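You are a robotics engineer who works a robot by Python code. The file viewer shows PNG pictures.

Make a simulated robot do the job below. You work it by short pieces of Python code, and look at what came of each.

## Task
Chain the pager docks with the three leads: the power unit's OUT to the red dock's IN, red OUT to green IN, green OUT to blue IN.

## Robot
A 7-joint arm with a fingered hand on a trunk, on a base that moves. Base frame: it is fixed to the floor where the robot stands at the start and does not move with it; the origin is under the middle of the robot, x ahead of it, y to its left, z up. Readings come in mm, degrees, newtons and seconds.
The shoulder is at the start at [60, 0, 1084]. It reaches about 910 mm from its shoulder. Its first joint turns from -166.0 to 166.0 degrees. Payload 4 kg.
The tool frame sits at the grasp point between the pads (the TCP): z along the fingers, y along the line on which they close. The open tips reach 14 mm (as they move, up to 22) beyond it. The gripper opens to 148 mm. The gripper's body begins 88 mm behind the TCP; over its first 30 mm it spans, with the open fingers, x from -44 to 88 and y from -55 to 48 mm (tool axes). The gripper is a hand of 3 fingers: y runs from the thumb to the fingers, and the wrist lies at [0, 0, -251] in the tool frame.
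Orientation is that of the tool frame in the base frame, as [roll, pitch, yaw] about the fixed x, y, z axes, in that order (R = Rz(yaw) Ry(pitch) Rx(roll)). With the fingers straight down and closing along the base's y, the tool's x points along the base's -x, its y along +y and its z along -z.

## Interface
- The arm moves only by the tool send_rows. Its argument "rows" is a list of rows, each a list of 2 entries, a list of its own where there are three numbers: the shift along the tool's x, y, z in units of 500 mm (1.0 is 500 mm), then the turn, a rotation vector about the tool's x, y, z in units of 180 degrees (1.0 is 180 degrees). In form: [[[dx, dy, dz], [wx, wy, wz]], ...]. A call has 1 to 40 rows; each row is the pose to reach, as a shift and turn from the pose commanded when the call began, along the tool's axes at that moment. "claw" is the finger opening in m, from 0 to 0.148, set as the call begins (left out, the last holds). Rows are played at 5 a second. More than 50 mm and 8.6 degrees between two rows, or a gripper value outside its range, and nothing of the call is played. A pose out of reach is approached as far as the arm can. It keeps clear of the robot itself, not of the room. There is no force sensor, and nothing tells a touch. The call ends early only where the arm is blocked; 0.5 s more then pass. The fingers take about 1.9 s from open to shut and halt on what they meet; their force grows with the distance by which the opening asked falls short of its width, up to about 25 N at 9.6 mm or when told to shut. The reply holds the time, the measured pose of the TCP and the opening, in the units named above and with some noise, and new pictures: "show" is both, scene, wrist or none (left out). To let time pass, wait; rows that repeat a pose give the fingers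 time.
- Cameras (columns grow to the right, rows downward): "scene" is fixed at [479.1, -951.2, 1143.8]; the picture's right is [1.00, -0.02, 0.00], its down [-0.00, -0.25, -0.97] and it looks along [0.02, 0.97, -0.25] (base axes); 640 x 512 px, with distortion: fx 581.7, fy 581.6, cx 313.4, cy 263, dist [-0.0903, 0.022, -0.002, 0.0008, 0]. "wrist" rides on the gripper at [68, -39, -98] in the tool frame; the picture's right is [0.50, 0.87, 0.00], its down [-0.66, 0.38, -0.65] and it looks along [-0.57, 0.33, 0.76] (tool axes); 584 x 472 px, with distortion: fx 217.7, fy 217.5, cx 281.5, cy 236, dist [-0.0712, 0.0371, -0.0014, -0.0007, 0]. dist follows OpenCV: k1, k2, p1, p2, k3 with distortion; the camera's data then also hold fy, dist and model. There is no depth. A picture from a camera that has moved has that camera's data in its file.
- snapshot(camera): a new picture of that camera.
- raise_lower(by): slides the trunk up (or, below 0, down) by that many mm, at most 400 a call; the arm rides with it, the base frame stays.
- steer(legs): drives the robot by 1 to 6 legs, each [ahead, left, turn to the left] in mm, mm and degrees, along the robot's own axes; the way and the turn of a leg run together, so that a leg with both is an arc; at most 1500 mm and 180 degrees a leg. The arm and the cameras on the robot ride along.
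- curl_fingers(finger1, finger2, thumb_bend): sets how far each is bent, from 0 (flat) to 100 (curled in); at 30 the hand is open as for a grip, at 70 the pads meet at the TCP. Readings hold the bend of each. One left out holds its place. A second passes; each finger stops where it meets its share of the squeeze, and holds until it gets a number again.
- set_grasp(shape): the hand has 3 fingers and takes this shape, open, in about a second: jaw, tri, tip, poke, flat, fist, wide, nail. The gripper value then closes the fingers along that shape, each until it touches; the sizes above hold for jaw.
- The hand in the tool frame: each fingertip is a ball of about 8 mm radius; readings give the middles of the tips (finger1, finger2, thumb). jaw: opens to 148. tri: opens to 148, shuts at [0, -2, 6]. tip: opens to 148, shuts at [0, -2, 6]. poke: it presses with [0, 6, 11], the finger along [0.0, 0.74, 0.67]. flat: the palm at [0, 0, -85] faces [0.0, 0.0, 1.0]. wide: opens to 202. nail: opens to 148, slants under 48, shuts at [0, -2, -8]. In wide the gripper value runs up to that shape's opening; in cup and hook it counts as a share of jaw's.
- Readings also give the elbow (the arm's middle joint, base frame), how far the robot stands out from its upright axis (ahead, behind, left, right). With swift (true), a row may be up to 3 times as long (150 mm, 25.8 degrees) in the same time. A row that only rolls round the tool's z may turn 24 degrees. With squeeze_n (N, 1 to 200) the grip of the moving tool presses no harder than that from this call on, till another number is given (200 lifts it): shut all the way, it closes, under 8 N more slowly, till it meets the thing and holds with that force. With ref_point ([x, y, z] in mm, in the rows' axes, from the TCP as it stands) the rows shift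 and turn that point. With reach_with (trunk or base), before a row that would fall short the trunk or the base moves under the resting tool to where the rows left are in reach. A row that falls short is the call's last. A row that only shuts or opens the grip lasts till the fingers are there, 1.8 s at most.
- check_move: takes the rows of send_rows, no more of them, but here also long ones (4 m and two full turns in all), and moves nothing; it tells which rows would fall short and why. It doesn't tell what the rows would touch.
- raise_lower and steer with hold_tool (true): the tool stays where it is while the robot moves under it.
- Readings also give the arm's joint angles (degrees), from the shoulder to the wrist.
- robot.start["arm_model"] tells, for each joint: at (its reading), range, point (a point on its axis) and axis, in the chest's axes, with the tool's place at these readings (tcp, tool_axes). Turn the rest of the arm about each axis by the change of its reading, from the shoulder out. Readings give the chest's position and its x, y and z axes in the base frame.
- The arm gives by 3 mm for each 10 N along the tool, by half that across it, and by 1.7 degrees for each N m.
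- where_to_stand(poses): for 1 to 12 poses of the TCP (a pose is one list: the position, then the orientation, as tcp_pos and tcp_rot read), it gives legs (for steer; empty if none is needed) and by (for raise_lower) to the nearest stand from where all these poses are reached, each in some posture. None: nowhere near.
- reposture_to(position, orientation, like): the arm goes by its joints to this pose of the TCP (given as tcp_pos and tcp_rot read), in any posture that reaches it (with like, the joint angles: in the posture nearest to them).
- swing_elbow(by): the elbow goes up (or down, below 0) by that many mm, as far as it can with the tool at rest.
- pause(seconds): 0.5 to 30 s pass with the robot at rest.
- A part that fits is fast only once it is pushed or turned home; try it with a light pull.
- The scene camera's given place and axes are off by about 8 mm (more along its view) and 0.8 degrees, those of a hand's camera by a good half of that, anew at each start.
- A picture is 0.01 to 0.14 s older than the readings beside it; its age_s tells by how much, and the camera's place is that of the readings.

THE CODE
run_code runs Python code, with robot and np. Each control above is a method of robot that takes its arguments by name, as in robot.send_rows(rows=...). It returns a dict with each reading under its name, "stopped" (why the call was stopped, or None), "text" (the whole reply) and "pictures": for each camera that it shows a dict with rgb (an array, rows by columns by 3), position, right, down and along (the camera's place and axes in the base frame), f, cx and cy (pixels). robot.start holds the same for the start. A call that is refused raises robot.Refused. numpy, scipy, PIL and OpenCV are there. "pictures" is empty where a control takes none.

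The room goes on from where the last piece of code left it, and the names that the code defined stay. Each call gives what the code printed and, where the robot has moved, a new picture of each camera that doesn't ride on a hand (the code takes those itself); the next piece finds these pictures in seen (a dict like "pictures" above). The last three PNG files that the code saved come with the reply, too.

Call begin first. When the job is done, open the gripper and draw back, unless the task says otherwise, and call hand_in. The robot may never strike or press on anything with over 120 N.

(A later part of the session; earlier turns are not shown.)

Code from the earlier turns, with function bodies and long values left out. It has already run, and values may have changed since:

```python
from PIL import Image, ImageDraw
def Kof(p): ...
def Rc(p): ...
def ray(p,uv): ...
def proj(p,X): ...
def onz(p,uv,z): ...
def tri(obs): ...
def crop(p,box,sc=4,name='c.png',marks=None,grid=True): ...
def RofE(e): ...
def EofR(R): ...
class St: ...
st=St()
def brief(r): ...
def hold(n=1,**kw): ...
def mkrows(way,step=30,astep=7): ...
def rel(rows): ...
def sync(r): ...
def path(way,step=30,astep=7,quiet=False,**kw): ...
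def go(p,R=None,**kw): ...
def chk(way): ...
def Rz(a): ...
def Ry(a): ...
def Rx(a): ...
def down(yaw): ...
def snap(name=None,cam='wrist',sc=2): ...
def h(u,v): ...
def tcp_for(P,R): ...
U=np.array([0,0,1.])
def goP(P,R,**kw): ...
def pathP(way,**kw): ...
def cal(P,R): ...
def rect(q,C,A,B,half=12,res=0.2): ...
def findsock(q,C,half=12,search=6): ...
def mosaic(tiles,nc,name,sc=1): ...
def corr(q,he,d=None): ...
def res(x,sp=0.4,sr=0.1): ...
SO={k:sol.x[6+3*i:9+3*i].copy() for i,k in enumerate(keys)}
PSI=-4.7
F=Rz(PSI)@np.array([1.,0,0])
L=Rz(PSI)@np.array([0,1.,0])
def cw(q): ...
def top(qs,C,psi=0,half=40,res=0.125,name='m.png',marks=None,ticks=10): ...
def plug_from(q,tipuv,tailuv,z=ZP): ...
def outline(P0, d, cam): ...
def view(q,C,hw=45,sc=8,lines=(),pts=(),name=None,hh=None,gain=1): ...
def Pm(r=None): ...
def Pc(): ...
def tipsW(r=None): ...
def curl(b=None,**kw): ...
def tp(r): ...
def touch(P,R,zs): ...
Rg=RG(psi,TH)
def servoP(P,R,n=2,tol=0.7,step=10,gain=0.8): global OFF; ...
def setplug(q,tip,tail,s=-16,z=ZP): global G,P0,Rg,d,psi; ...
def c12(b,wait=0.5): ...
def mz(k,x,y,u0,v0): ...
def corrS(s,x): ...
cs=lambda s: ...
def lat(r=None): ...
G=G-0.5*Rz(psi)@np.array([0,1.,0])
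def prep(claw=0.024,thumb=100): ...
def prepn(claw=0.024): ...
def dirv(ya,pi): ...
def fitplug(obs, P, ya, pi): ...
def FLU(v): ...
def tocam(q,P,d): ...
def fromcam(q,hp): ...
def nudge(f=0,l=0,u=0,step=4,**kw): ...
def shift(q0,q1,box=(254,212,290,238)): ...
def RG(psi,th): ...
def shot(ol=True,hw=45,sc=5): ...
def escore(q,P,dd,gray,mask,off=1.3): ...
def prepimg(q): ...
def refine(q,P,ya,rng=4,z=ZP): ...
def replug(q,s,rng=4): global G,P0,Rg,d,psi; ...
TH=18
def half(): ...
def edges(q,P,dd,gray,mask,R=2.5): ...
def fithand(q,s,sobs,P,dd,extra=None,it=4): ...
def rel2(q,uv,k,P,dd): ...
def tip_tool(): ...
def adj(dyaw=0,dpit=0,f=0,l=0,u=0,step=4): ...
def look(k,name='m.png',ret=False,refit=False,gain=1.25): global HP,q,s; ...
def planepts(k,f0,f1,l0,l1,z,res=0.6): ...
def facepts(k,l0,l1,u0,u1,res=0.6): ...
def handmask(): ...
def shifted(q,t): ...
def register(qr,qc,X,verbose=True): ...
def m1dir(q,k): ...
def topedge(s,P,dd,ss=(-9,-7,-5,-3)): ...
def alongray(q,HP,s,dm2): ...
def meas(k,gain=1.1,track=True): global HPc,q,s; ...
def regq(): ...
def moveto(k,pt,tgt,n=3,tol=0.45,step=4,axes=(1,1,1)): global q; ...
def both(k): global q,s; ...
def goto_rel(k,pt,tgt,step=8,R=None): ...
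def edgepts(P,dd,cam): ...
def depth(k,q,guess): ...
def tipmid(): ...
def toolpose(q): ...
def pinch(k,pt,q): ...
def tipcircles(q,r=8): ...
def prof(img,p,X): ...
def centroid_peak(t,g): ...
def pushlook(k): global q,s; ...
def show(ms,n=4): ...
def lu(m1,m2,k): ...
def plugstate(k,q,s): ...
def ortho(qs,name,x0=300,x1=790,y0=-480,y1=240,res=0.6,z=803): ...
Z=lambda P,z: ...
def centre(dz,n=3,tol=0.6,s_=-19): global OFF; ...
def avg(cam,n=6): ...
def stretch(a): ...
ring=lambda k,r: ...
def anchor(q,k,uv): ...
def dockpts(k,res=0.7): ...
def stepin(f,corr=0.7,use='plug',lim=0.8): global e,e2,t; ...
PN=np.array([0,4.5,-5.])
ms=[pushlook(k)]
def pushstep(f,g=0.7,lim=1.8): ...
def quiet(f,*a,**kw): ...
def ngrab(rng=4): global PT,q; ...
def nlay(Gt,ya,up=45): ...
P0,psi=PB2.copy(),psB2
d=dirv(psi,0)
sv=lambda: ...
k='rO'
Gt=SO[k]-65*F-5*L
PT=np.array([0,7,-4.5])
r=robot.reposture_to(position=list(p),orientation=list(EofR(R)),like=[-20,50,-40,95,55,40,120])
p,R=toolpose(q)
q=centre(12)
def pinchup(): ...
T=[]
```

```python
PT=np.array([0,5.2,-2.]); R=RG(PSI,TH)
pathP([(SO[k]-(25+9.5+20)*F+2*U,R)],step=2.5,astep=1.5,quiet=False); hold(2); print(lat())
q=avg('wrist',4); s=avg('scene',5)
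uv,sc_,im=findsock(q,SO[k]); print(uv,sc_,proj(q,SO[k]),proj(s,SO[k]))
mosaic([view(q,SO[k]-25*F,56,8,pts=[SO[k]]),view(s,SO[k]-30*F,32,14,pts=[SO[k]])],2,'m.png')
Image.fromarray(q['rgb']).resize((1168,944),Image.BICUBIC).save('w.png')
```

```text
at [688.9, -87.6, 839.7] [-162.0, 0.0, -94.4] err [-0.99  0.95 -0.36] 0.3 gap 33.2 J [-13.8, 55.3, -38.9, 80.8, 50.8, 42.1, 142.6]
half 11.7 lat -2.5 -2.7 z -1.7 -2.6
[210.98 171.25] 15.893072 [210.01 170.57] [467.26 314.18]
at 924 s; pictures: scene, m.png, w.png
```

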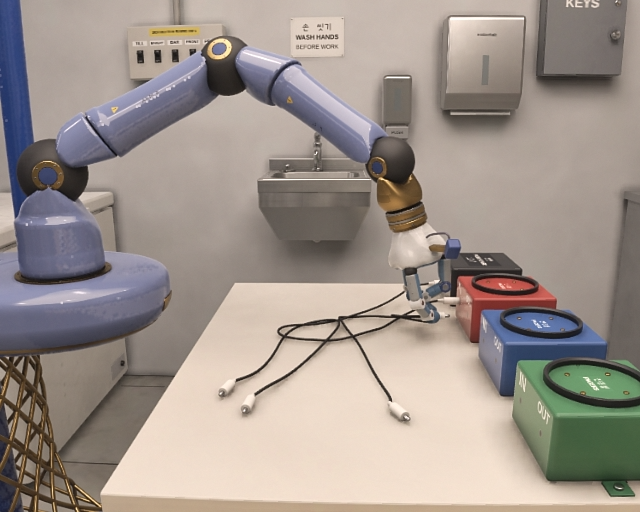

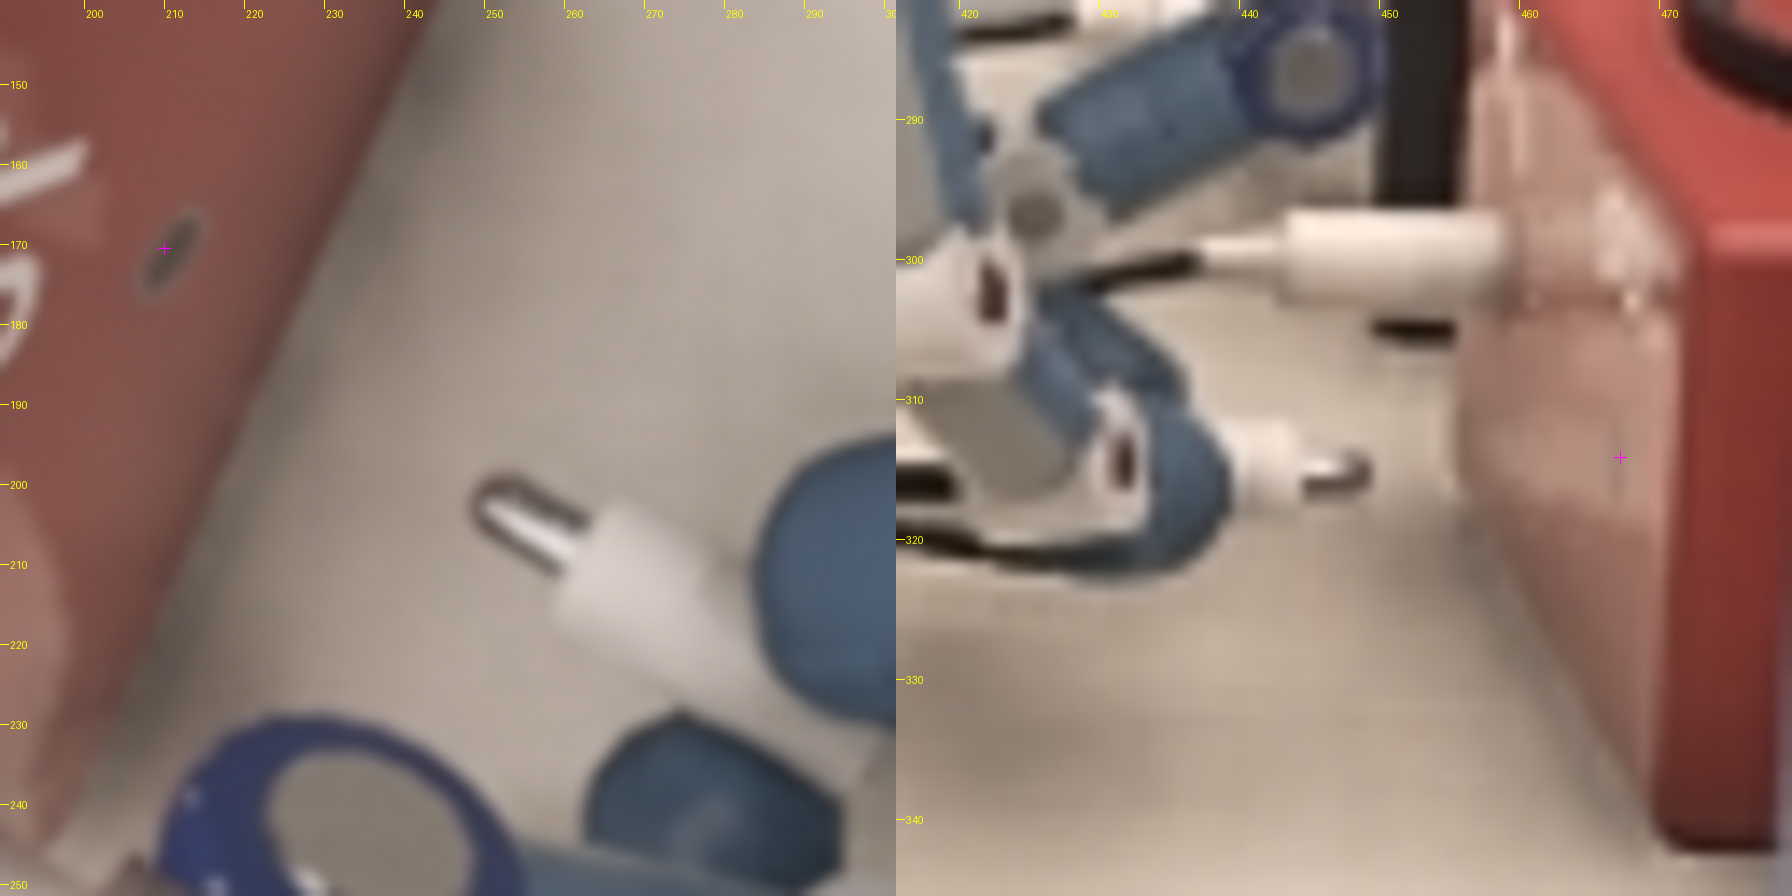

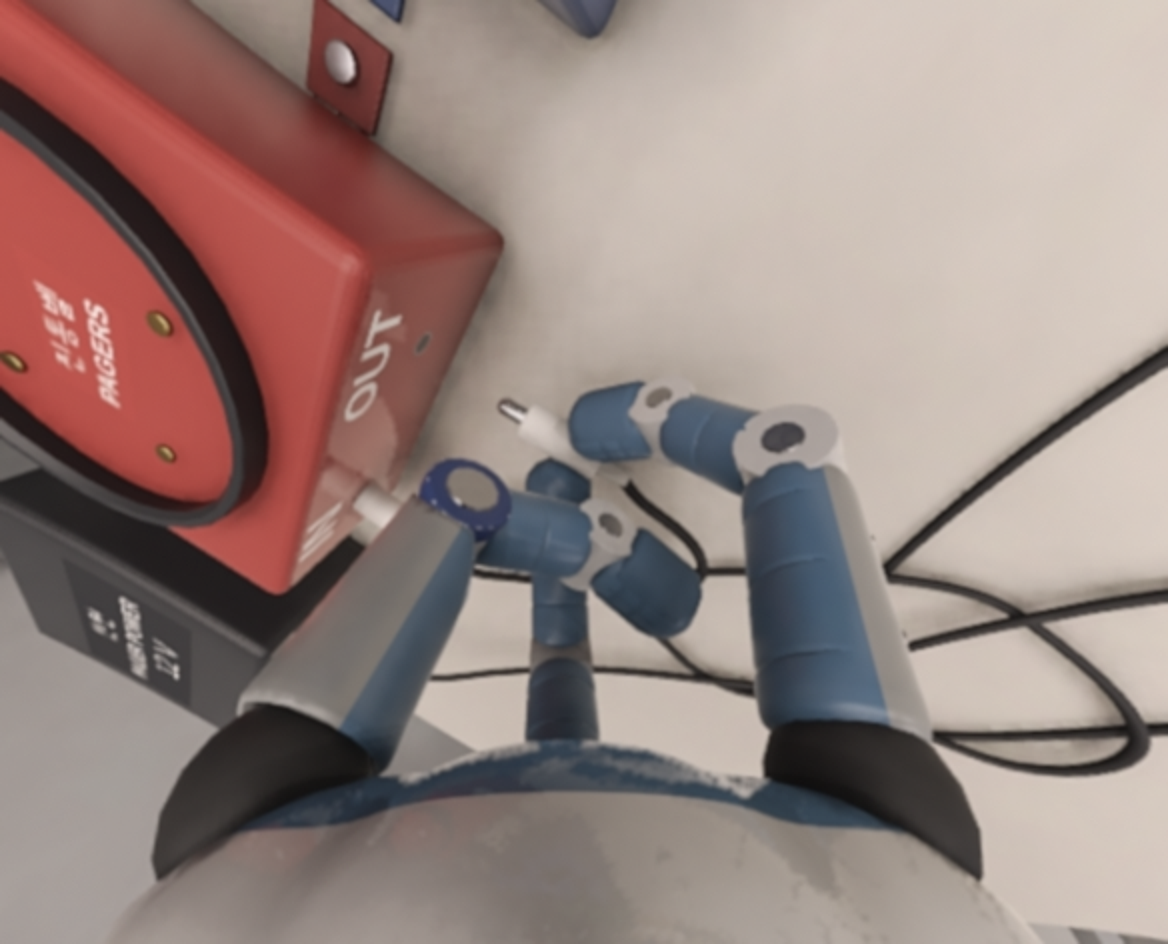

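```python
qr=anchor(q,k,(210.95,171.25)); XP=dockpts(k)
P=tri([(qr,(262,209)),(s,(444.4,315.1))])[0]; 
sob=[(0,(444.4,315.1),(.4,.2)),(6.75,(447.8,315.2),(.5,.2)),(-40,(420,315.8),(3,.7))]
Ph,dh=fithand(qr,s,sob,P,dirv(PSI+3,0),it=5)
HP=tocam(qr,Ph,dh); HPc=HP
print(FLU(Ph+9.5*dh-SO[k]),topedge(s,Ph,dh))
mosaic([view(qr,Ph-5*dh,40,10,outline(Ph,dh,qr['position'])),view(s,Ph-10*dh,20,20,outline(Ph,dh,s['position']))],2,'m.png')
```

```text
anchor shift [ 0.58 -0.12  0.17]
fit [703.   -86.11 835.17] yaw-PSI 2.7 pitch -0.5 n=23 rms 0.43 tipsmid-face [-17.96  -1.95   5.02]
[-26.58   3.94  -3.28] [1.09 0.11 0.16 0.21]
at 924 s; pictures: m.png
```

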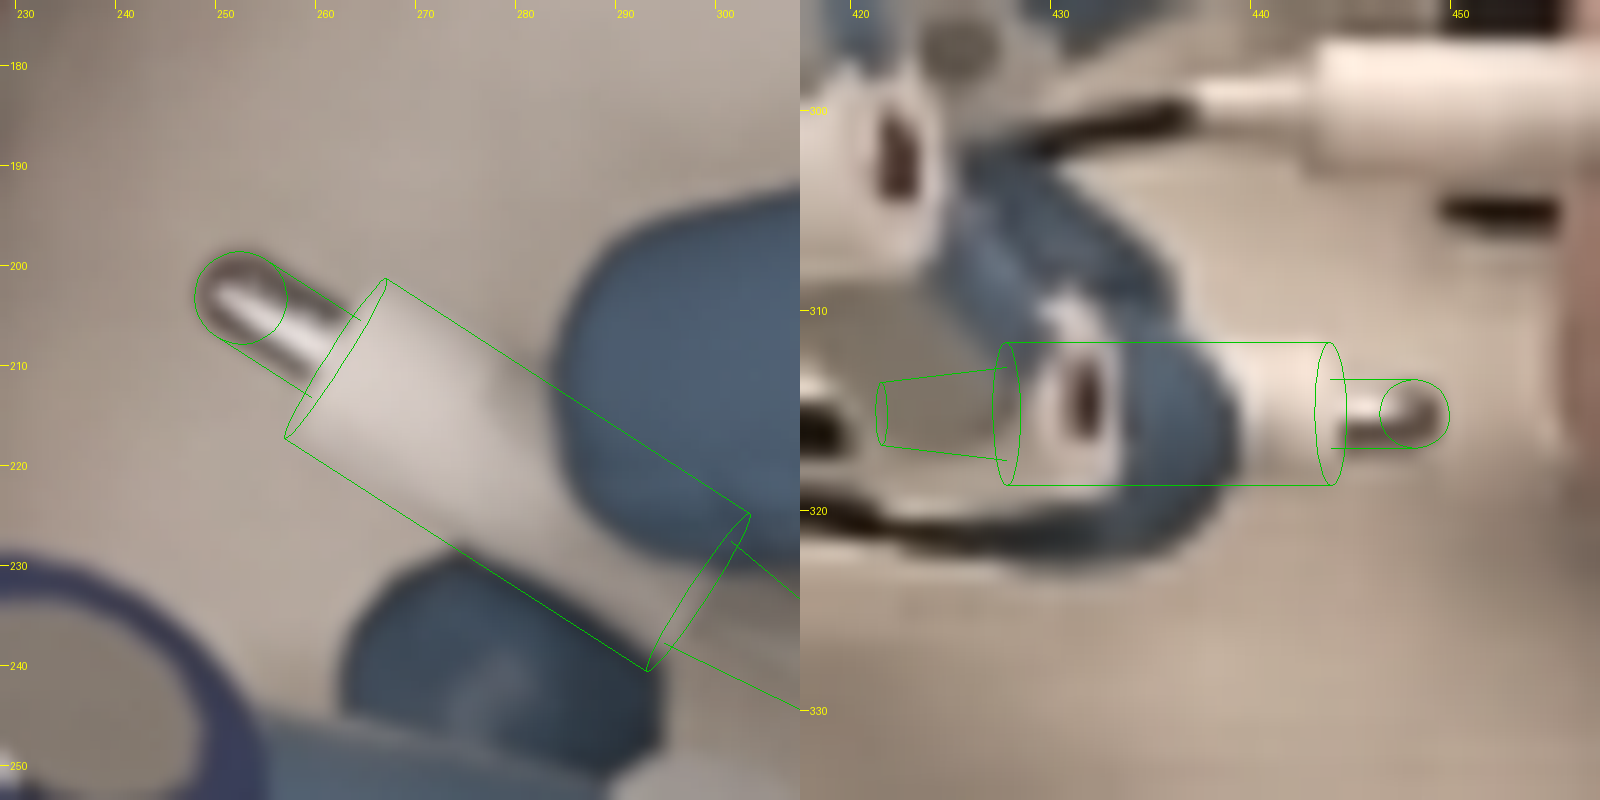

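```python
q=qr; adj(-3.2,0.5,f=15,l=-3.9,u=3.4,step=2.5); hold(2)
T=[]; tgt=np.array([0.0,0.2])
e,e2,t=meas(k); T.append(t)
nudge(-4.5-e2[0],(tgt[0]-e2[1])*.8,(tgt[1]-e2[2])*.8,step=2); hold(2)
e,e2,t=meas(k); T.append(t)
s=avg('scene',3); P,dd=fromcam(q,HPc); T.append(view(s,P,16,15,outline(P,dd,s['position']),pts=[SO[k]]))
mosaic(T,3,'m.png')
```

```text
hand [-11.65   0.52   0.58] | plug tip [-11.54   0.69   0.65] yaw 1.9 edge 0.1 half 11.2 lat -2.5 -1.8 z -1.7 -1.8
hand [-4.45 -0.55 -0.09] | plug tip [-4.44 -0.39 -0.09] yaw 1.5 edge 0.6 half 11.2 lat -2.5 -1.8 z -1.7 -1.8
at 927 s; pictures: scene, m.png
```

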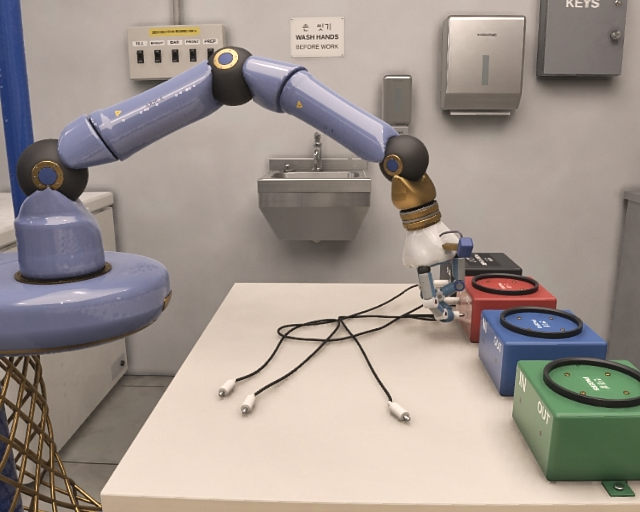

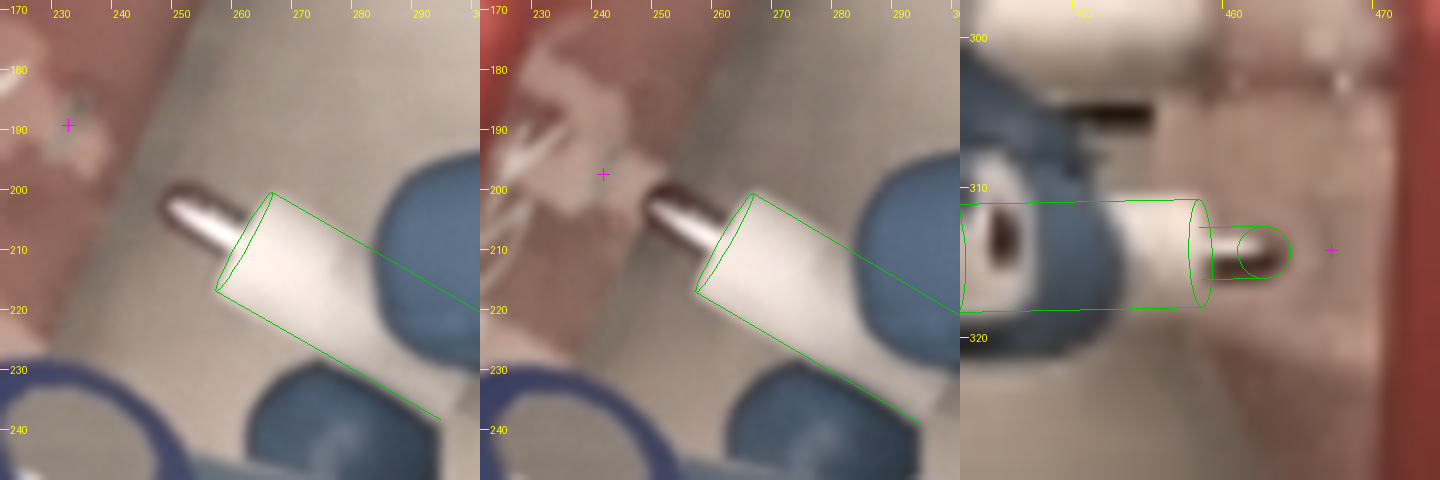

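```python
T=[]; tgt=np.array([0.05,0.25])
for f in (1.8,1.3,1.1,1.0,1.0,0.8):
    stepin(f)
    if e[0]-e2[0]>0.6 or e2[0]>1.5: break
P,dd=fromcam(q,HPc); T.append(view(s,P,16,15,outline(P,dd,s['position']),pts=[SO[k]]))
mosaic(T,3,'m.png')
```

```text
hand [-3.57 -0.45  0.74] | plug tip [-3.55 -0.27  0.7 ] yaw 1.2 edge -0.1 half 11.2 lat -2.5 -1.8 z -1.7 -1.8
hand [-1.84 -0.27  0.23] | plug tip [-1.86 -0.03  0.17] yaw 1.4 edge 0.3 half 11.2 lat -2.5 -1.8 z -1.7 -1.8
hand [-0.67 -0.13 -0.11] | plug tip [-0.71  0.14 -0.21] yaw 1.5 edge 0.6 half 11.2 lat -2.5 -1.8 z -1.7 -1.8
hand [0.7  0.2  0.33] | plug tip [0.72 0.25 0.05] yaw 1.0 edge 0.3 half 11.2 lat -2.5 -1.8 z -1.7 -1.8
hand [1.38 0.06 1.24] | plug tip [ 0.93 -0.27  0.66] yaw -0.4 edge -0.3 half 11.2 lat -2.5 -1.8 z -1.7 -1.8
hand [ 2.23 -0.03  1.05] | plug tip [ 1.22 -0.4   0.43] yaw -0.4 edge -0.1 half 10.9 lat -0.7 -1.8 z -2.0 -1.8
at 933 s; pictures: scene, m.png
```

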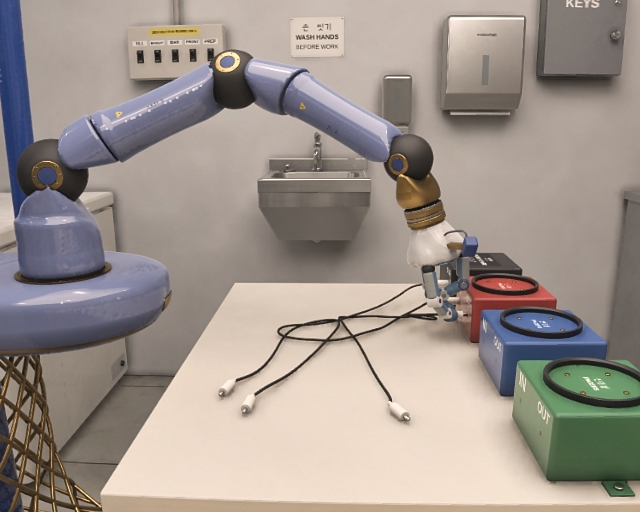

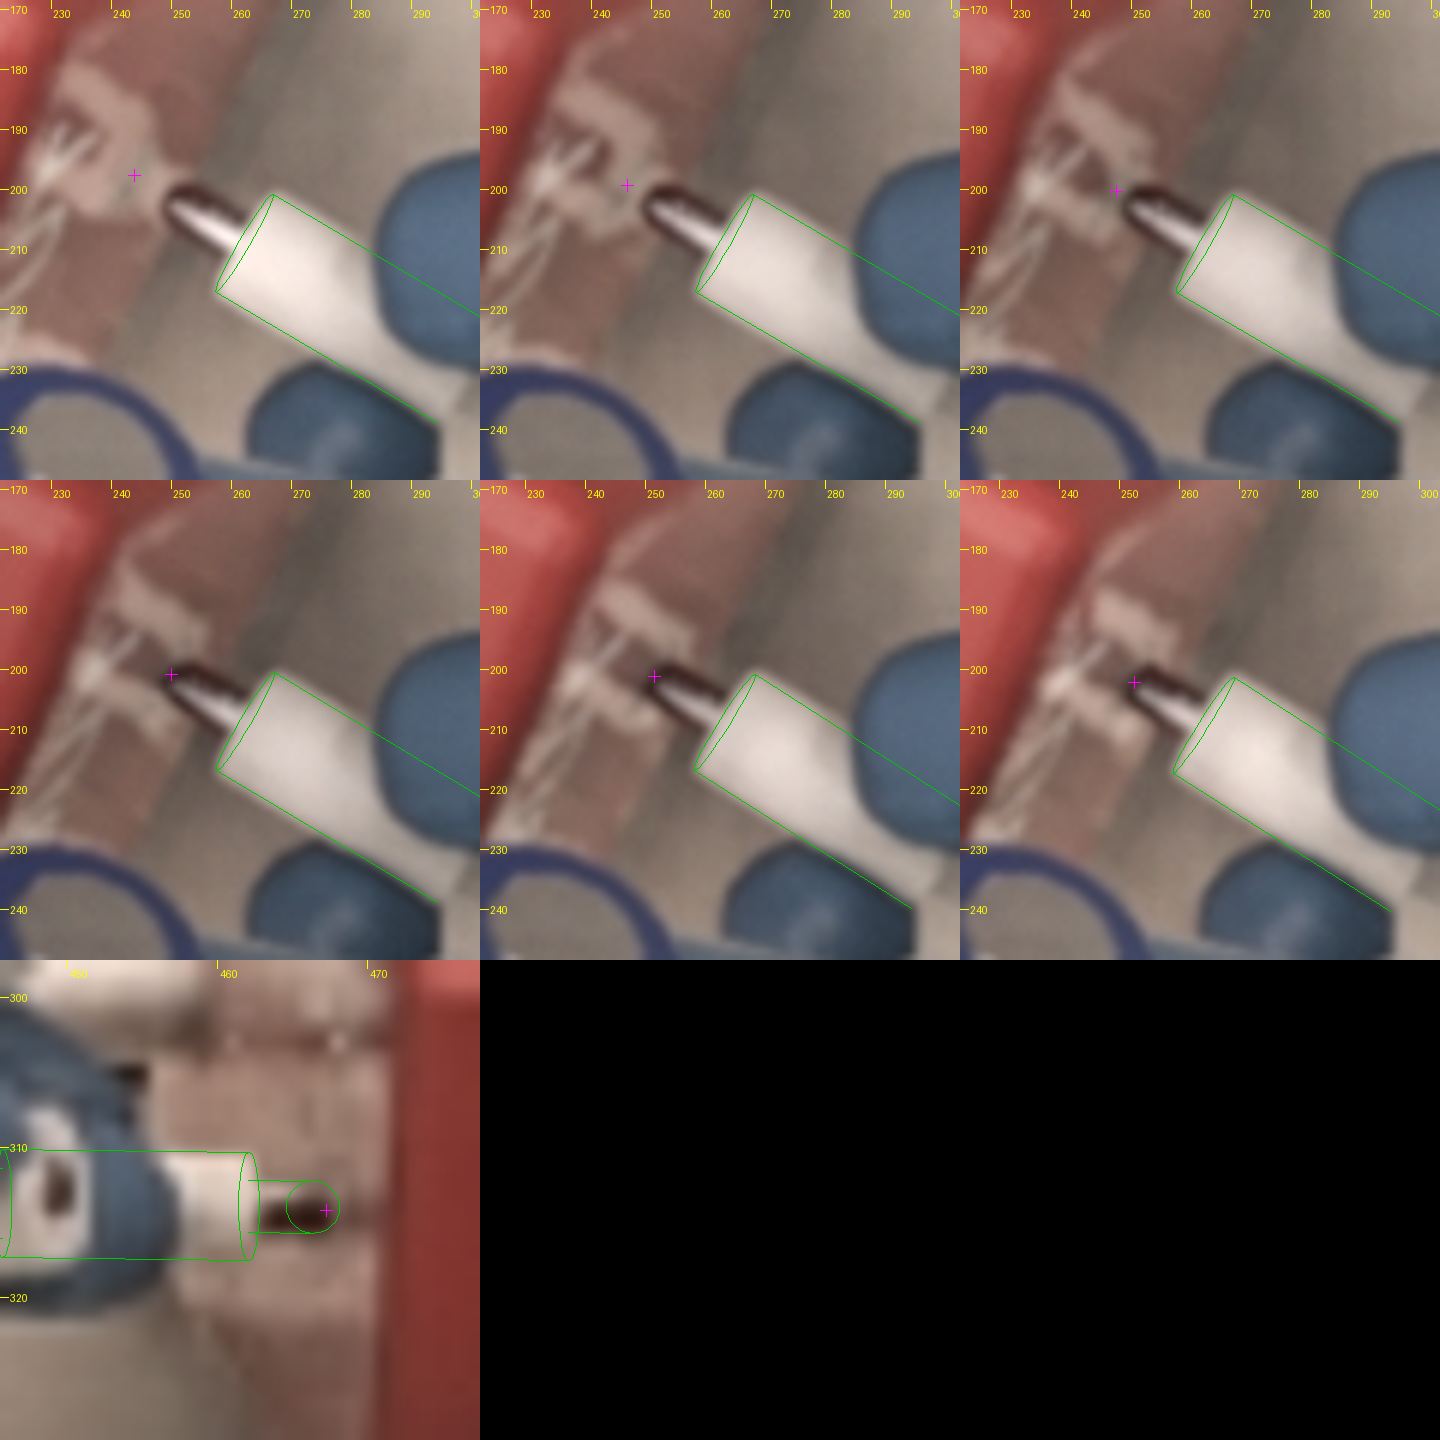

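```python
T=[]
hold(1,squeeze_n=14); c12(90); e,e2,t=meas(k); T.append(t)
for i in range(5):
    nudge(0.85,0,-0.2 if i<2 else 0); hold(2); e,e2,t=meas(k); T.append(t)
    if e[0]-e2[0]>1.8: break
s=avg('scene',3); P,dd=fromcam(q,HPc); T.append(view(s,P,12,20,pts=[SO[k],P]))
mosaic(T[-6:],3,'m.png')
```

```text
c 90 [71.0, 71.0, 100.0] [[10.7, 3.7, -1.8], [-10.8, 4.1, -1.2]] [844.11 843.46]
hand [2.12 0.02 1.09] | plug tip [ 1.8  -0.35  0.43] yaw 0.1 edge -0.1 half 10.8 lat -2.1 -1.8 z -1.8 -1.2
hand [ 2.79 -0.44  0.29] | plug tip [2.32 0.09 0.12] yaw 2.4 edge 0.3 half 10.9 lat -2.1 -1.2 z -1.8 -0.8
hand [ 3.05 -0.58  0.25] | plug tip [ 2.62 -0.2  -0.05] yaw 1.8 edge 0.3 half 10.9 lat -2.1 -1.2 z -1.8 -0.8
hand [ 4.44 -0.65  0.21] | plug tip [ 3.6  -0.3  -0.14] yaw 2.1 edge 0.2 half 10.9 lat -2.1 -1.2 z -1.8 -0.8
hand [ 4.43 -0.67  0.23] | plug tip [ 3.58 -0.31 -0.09] yaw 2.1 edge 0.1 half 10.9 lat -2.1 -1.2 z -1.8 -0.8
hand [ 5.62 -0.66  0.41] | plug tip [ 3.76 -0.3   0.09] yaw 2.5 edge 0.1 half 10.8 lat -2.6 -0.3 z -0.6 -1.5
at 940 s; pictures: scene, m.png
```

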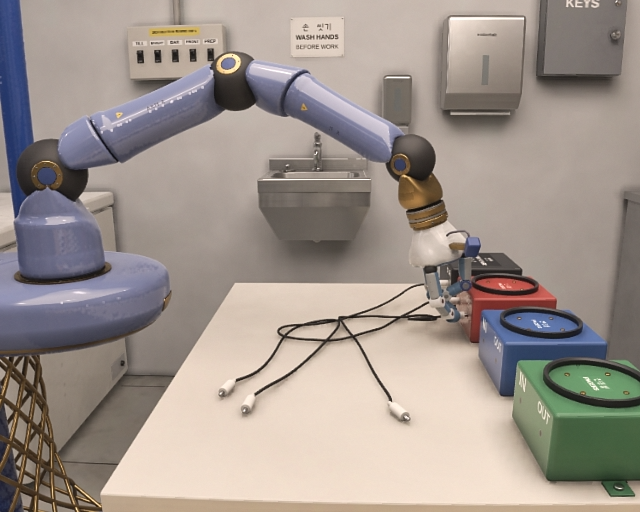

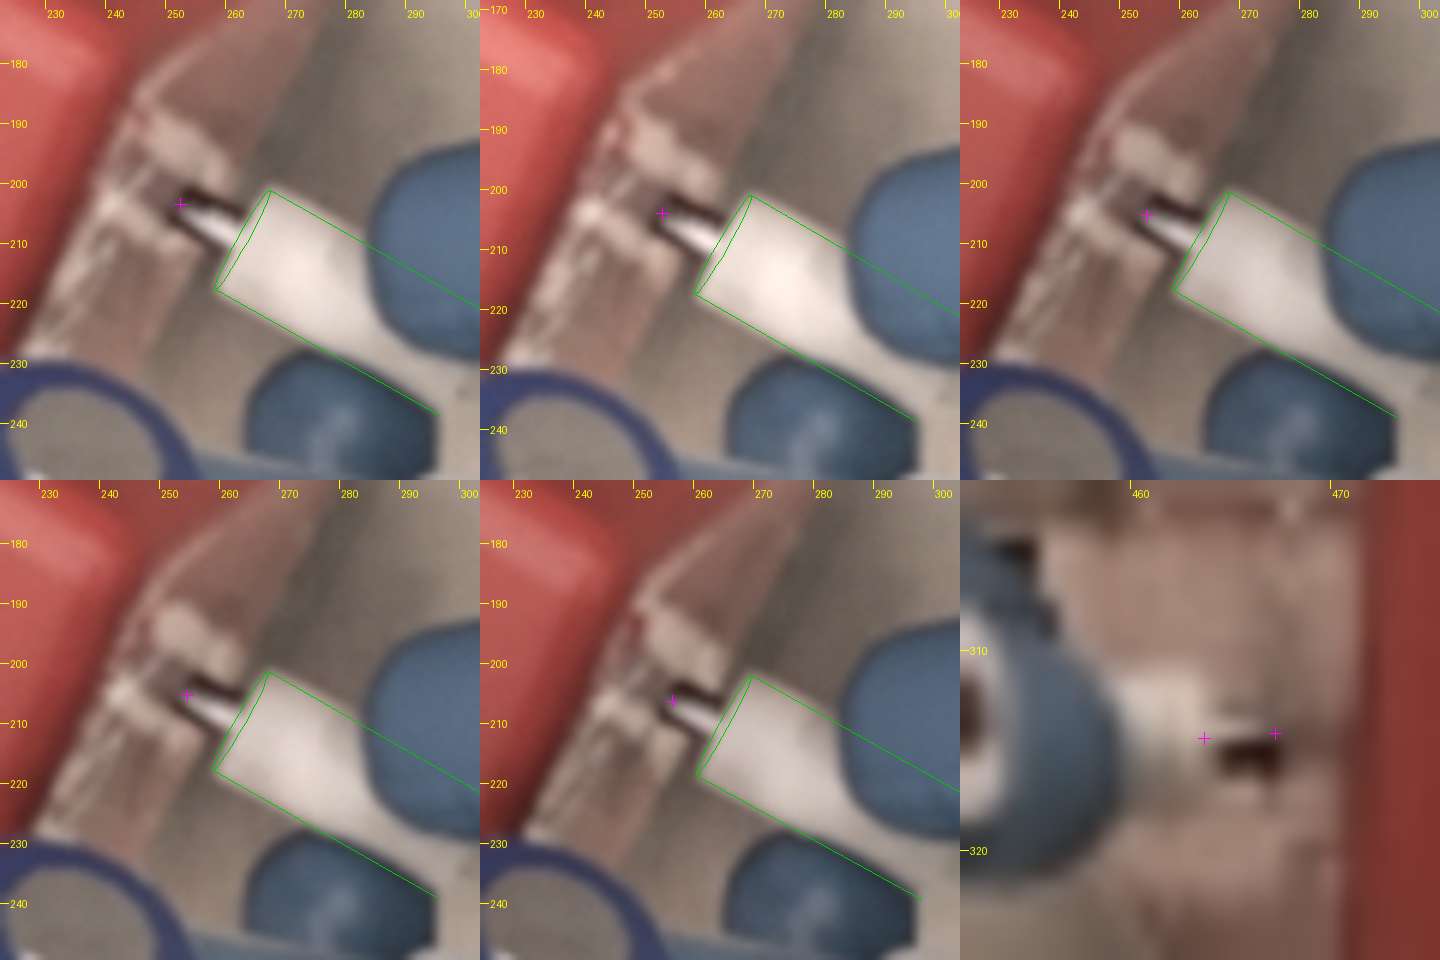

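```python
T=[]
hold(1,squeeze_n=200); c12(90); e,e2,t=meas(k); T.append(t)
for i in range(4):
    P,dd=fromcam(q,HPc); ya=np.degrees(np.arctan2(dd[1],dd[0]))-PSI
    nudge(0.9,np.clip(ya*0.25,-.8,.8),0); hold(2); e,e2,t=meas(k); T.append(t)
    if e[0]-e2[0]>3.2: break
s=avg('scene',3); P,dd=fromcam(q,HPc); T.append(view(s,P,12,20,pts=[SO[k],P]))
mosaic(T[-6:],3,'m.png')
```

```text
c 90 [71.0, 71.0, 100.0] [[10.8, 2.8, -1.2], [-9.3, 5.3, -0.9]] [842.34 841.3 ]
hand [ 5.16 -0.96  0.34] | plug tip [ 4.09 -0.26  0.21] yaw 3.3 edge 0.8 half 10.1 lat -3.0 -0.1 z -1.2 -0.9
hand [ 5.79 -0.4   0.38] | plug tip [ 4.19 -0.21 -0.02] yaw 2.4 edge 1.5 half 10.1 lat -3.0 -0.1 z -1.2 -0.9
code65:37: RuntimeWarning: invalid value encountered in scalar divide
  gr=-np.gradient(pr); i=gr.argmax(); w=np.clip(gr-gr[i]*.5,0,None); out.append((t*w).sum()/w.sum()-5.6)
hand [ 6.76  0.17 -0.52] | plug tip [ 4.5   0.22 -0.97] yaw 2.1 edge nan half 10.1 lat -3.0 -0.1 z -1.2 -1.2
hand [ 7.42  0.83 -0.89] | plug tip [ 4.83  0.74 -1.36] yaw 2.0 edge nan half 10.1 lat -3.0 -0.1 z -1.2 -1.2
hand [ 8.04  1.1  -0.93] | plug tip [ 4.92  0.54 -1.67] yaw 1.4 edge nan half 10.1 lat -3.0 -0.1 z -1.2 -1.2
at 946 s; pictures: scene, m.png
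```

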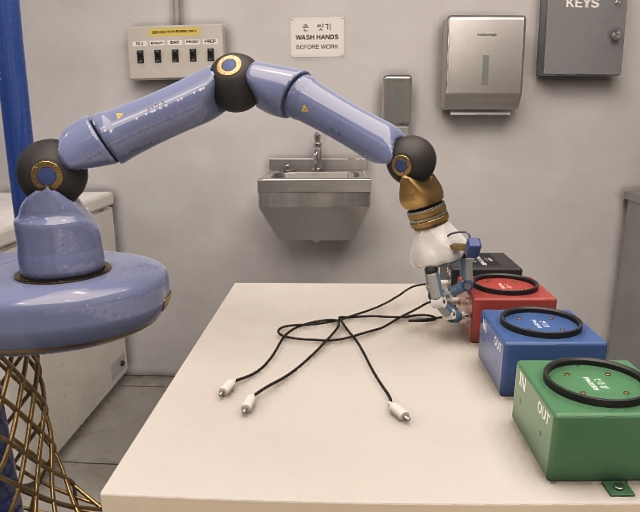

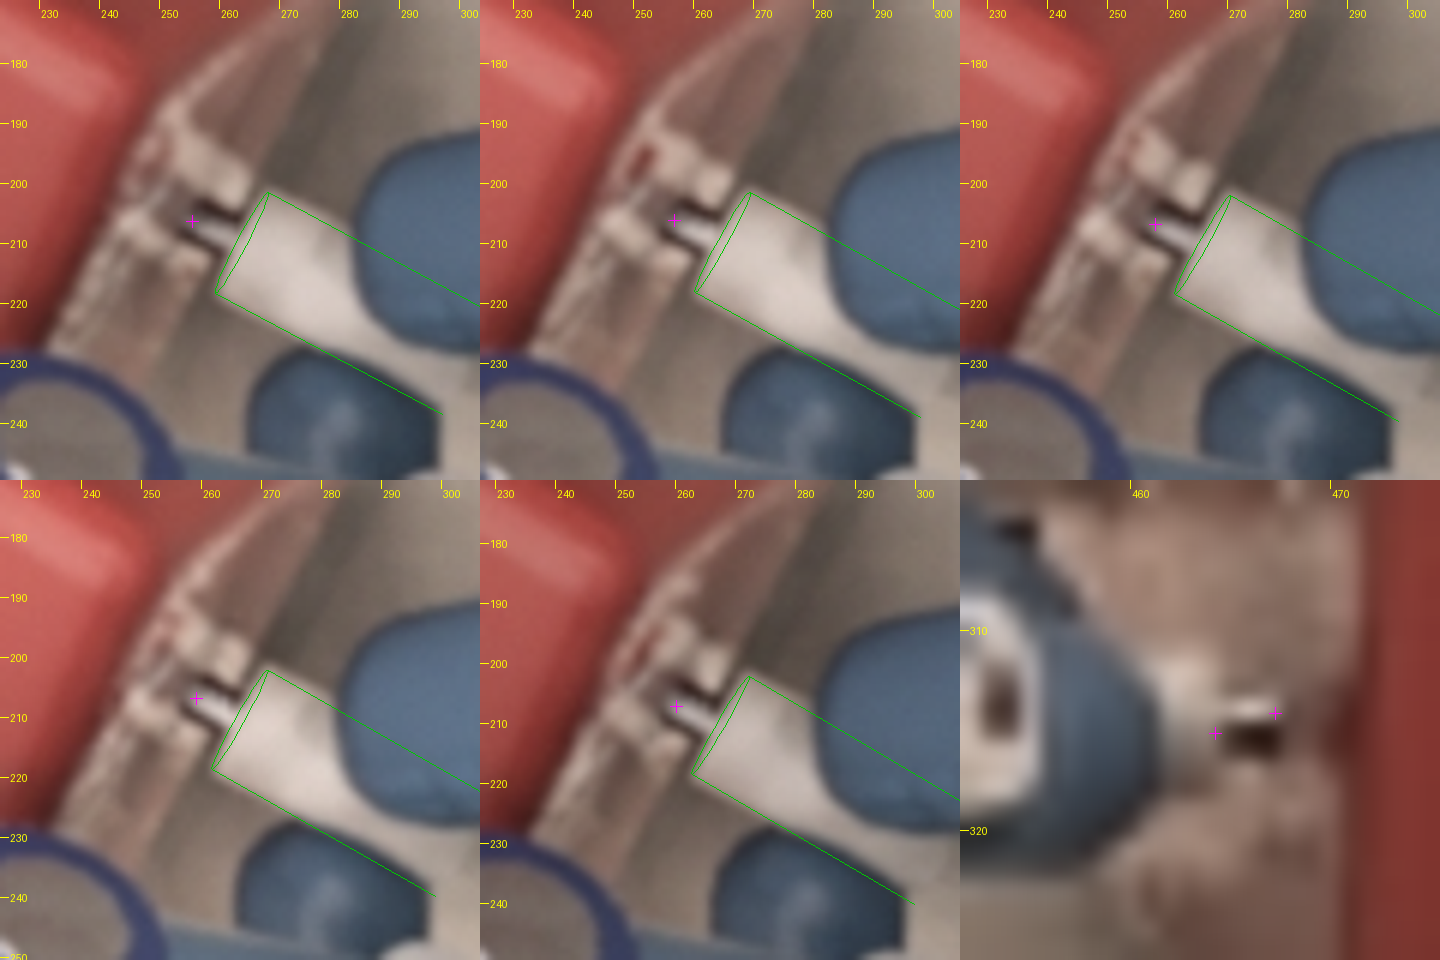

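```python
nudge(-1.2,0,0.5); hold(1); c12(64,0.8); T=both(k); print(lat())
nudge(-6,0,30,step=5); nudge(-10,0,15,step=5); hold(1)
T+=both(k); print(np.round(plugstate(k,q,s),2))
mosaic(T,2,'m.png')
```

```text
c 64 [64.0, 64.0, 100.0] [[16.9, 9.6, 6.4], [-15.6, 8.7, 6.3]] [834.99 835.32]
half 16.2 lat -0.1 -0.3 z 6.4 6.3
[ 4.91 -0.21 -0.8  -1.22 -0.04]
at 952 s; pictures: scene, m.png
```

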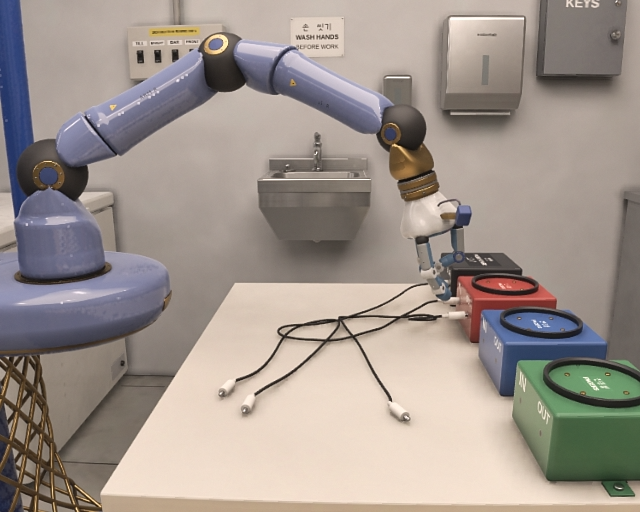

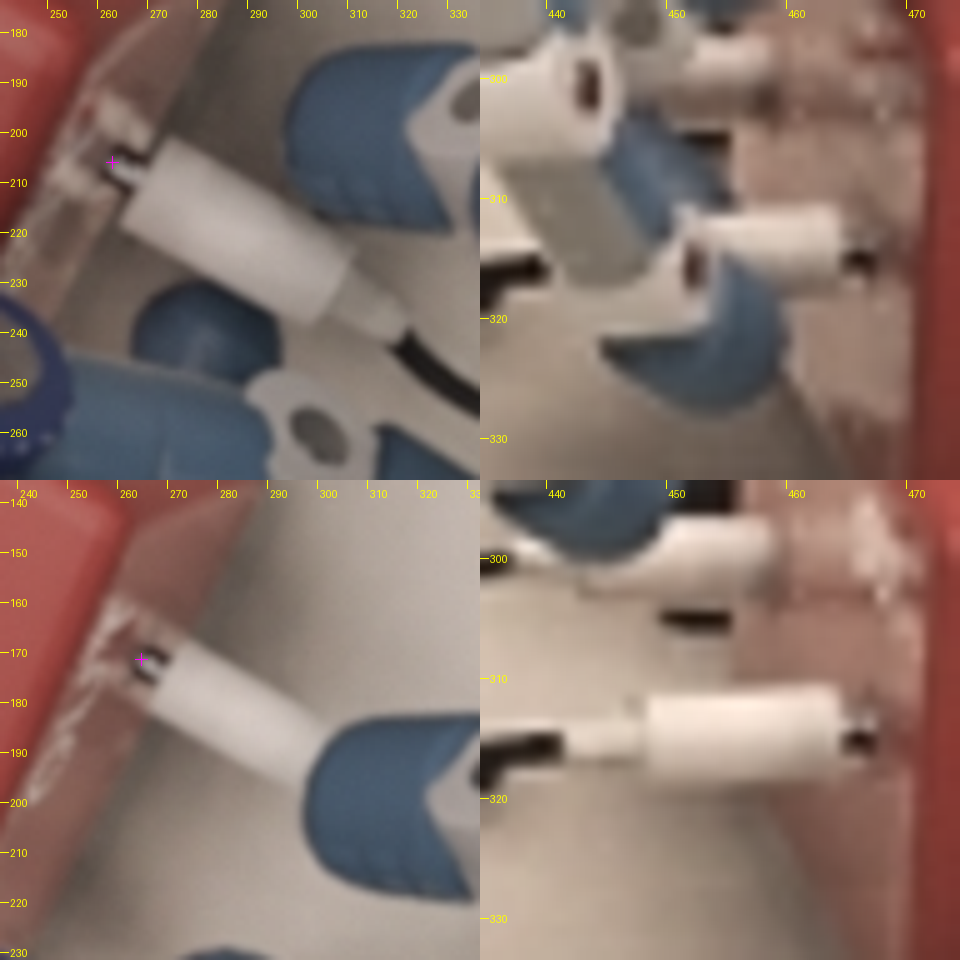

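```python
def reliefgrip(l=0.8,u=-0.5):
    global ms
    nudge(-25,0,20,step=10); prepn(0.027)
    R=RG(PSI,20)
    goto_rel(k,PN,(-38,0,22),R=R); moveto(k,PN,(-37.5,l,12),n=2)
    goto_rel(k,PN,FLU(st.p+st.R@PN-SO[k])+np.array([0,0,-12+u]),step=4); hold(1); moveto(k,PN,(-37.5,l,u),n=3)
    ms=[pushlook(k)]
    hold(1,squeeze_n=7.9); c12(88,1.5); ms.append(pushlook(k))
    hold(1,squeeze_n=200); c12(88,0.8); ms.append(pushlook(k)); show(ms)
reliefgrip()
```

```text
nail [68.0, 68.0, 56.0] [[18.6, 11.4, -8.5], [-18.9, 11.0, -8.2], [0.1, -21.3, -8.2]] gap 27.7
prep [68.0, 68.0, 99.0] [[18.6, 11.4, -8.5], [-18.9, 11.0, -8.2], [-0.2, 28.3, -38.1]] gap 24.1
pinch at [-37.04   0.59  12.26]
pinch at [-37.48   1.07  -0.5 ]
pinch [-44.92   1.23   0.33] lag 0.7 | gap 4.66 m1 front -0.5 rear -1.3 | m2 front -0.1 rear -1.2 half 18.8 lat 0.6 0.1 z -8.5 -8.2
c 88 [73.0, 74.0, 100.0] [[8.9, 4.6, -6.9], [-8.4, 5.0, -7.0]] [840.38 840.37]
pinch [-38.86   0.68   1.27] lag 1.1 | gap 4.63 m1 front -0.4 rear -1.1 | m2 front -0.0 rear -0.8 half 8.7 lat -0.5 0.1 z -6.9 -7.0
c 88 [73.0, 73.0, 100.0] [[8.7, 4.7, -4.8], [-8.1, 2.6, -6.4]] [838.69 840.94]
pinch [-38.88   0.6    0.28] lag 2.7 | gap 4.78 m1 front -0.7 rear -1.7 | m2 front -0.9 rear -1.5 half 8.4 lat -0.3 -1.8 z -4.8 -6.4
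at 975 s; pictures: scene, m.png
```

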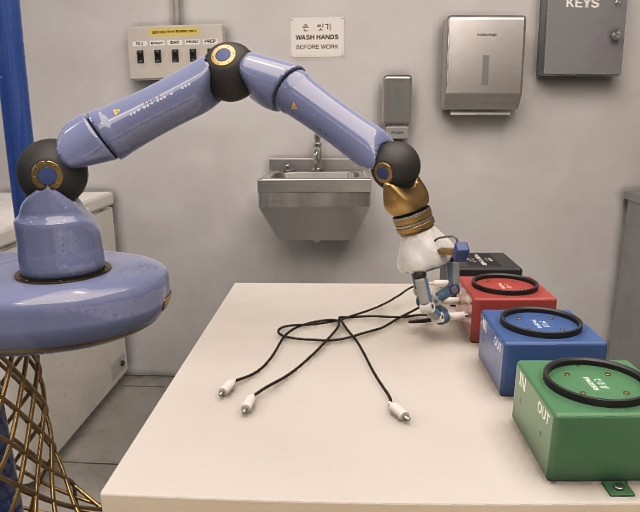

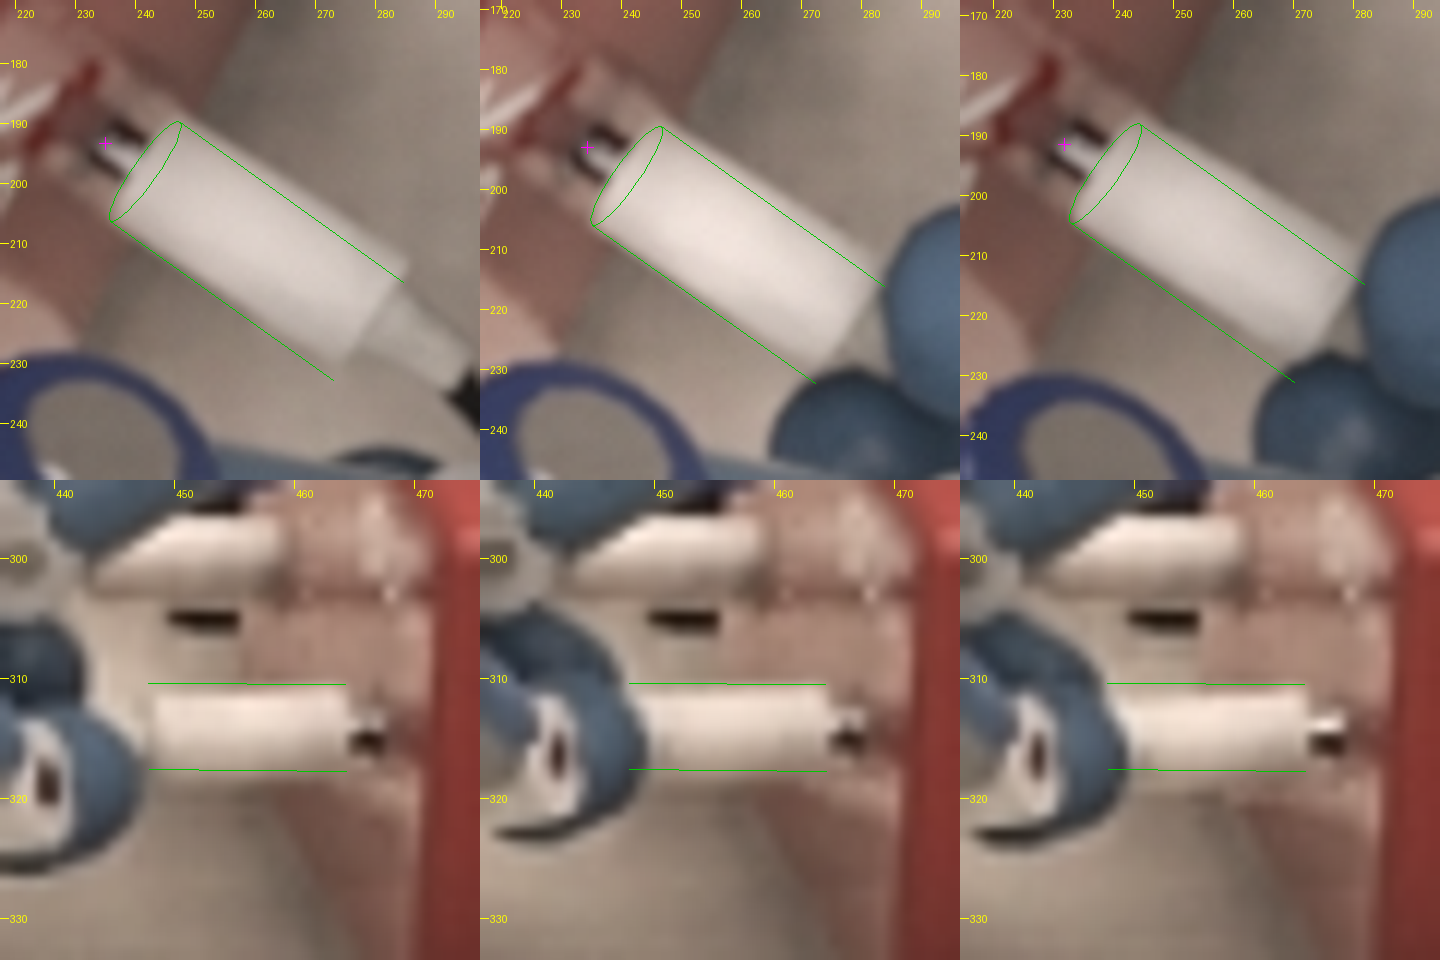

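```python
TM=np.array([0.0,0.15])
pushstep(0); pushstep(0.3)
for i in range(10):
    pushstep(1.2,g=0.6,lim=0.9)
    if ms[-1]['e'][0]>-33.5 or ms[-1]['lag']>8: break
show(ms,4)
```

```text
nudge 0 [1.29 1.52]
pinch [-39.38   1.94   1.71] lag 3.0 | gap 4.85 m1 front -0.0 rear -0.2 | m2 front 0.1 rear -0.7 half 8.6 lat -0.3 -1.3 z -4.8 -5.2
  nudge 0.3 [-0.43  1.18]
pinch [-38.89   2.08   2.13] lag 2.8 | gap 4.49 m1 front 0.1 rear -0.1 | m2 front 0.1 rear -0.1 half 8.6 lat -0.3 -1.3 z -4.8 -5.2
  nudge 1.2 [-0.05  0.24]
pinch [-38.27   0.9    2.8 ] lag 3.6 | gap 4.45 m1 front 0.0 rear -0.3 | m2 front 0.2 rear 0.0 half 8.3 lat -0.3 -1.1 z -4.8 -4.4
  nudge 1.2 [0.37 0.02]
pinch [-37.41   0.89   3.27] lag 4.4 | gap 4.54 m1 front -0.1 rear -0.3 | m2 front 0.2 rear -0.0 half 7.7 lat -0.8 -0.9 z -4.4 -5.0
  nudge 1.2 [0.31 0.08]
pinch [-37.2    1.75   2.34] lag 4.9 | gap 4.55 m1 front -0.2 rear -0.4 | m2 front 0.1 rear -0.2 half 8.3 lat -0.8 -0.2 z -4.4 -4.0
  nudge 1.2 [0.3 0.3]
pinch [-36.98   2.1    2.65] lag 4.5 | gap 4.13 m1 front 0.1 rear -0.2 | m2 front 0.2 rear -0.0 half 8.3 lat 1.5 -0.2 z -4.8 -4.0
  nudge 1.2 [0.14 0.12]
pinch [-36.66   2.26   2.44] lag 5.4 | gap 4.05 m1 front 0.1 rear -0.2 | m2 front 0.1 rear -0.2 half 8.3 lat 1.5 -0.2 z -4.8 -4.0
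  nudge 1.2 [0.04 0.3 ]
pinch [-34.93   3.13   3.61] lag 4.3 | gap 2.00 m1 front 0.4 rear 0.4 | m2 front 0.2 rear 0.1 half 7.9 lat 2.7 -0.2 z -5.3 -4.0
  nudge 1.2 [-0.57  0.21]
pinch [-32.96   2.3    3.75] lag 4.3 | gap 1.35 m1 front 0.2 rear 0.0 | m2 front 0.2 rear 0.1 half 8.0 lat 1.3 -0.2 z -5.1 -4.0
at 982 s; pictures: scene, m.png
```

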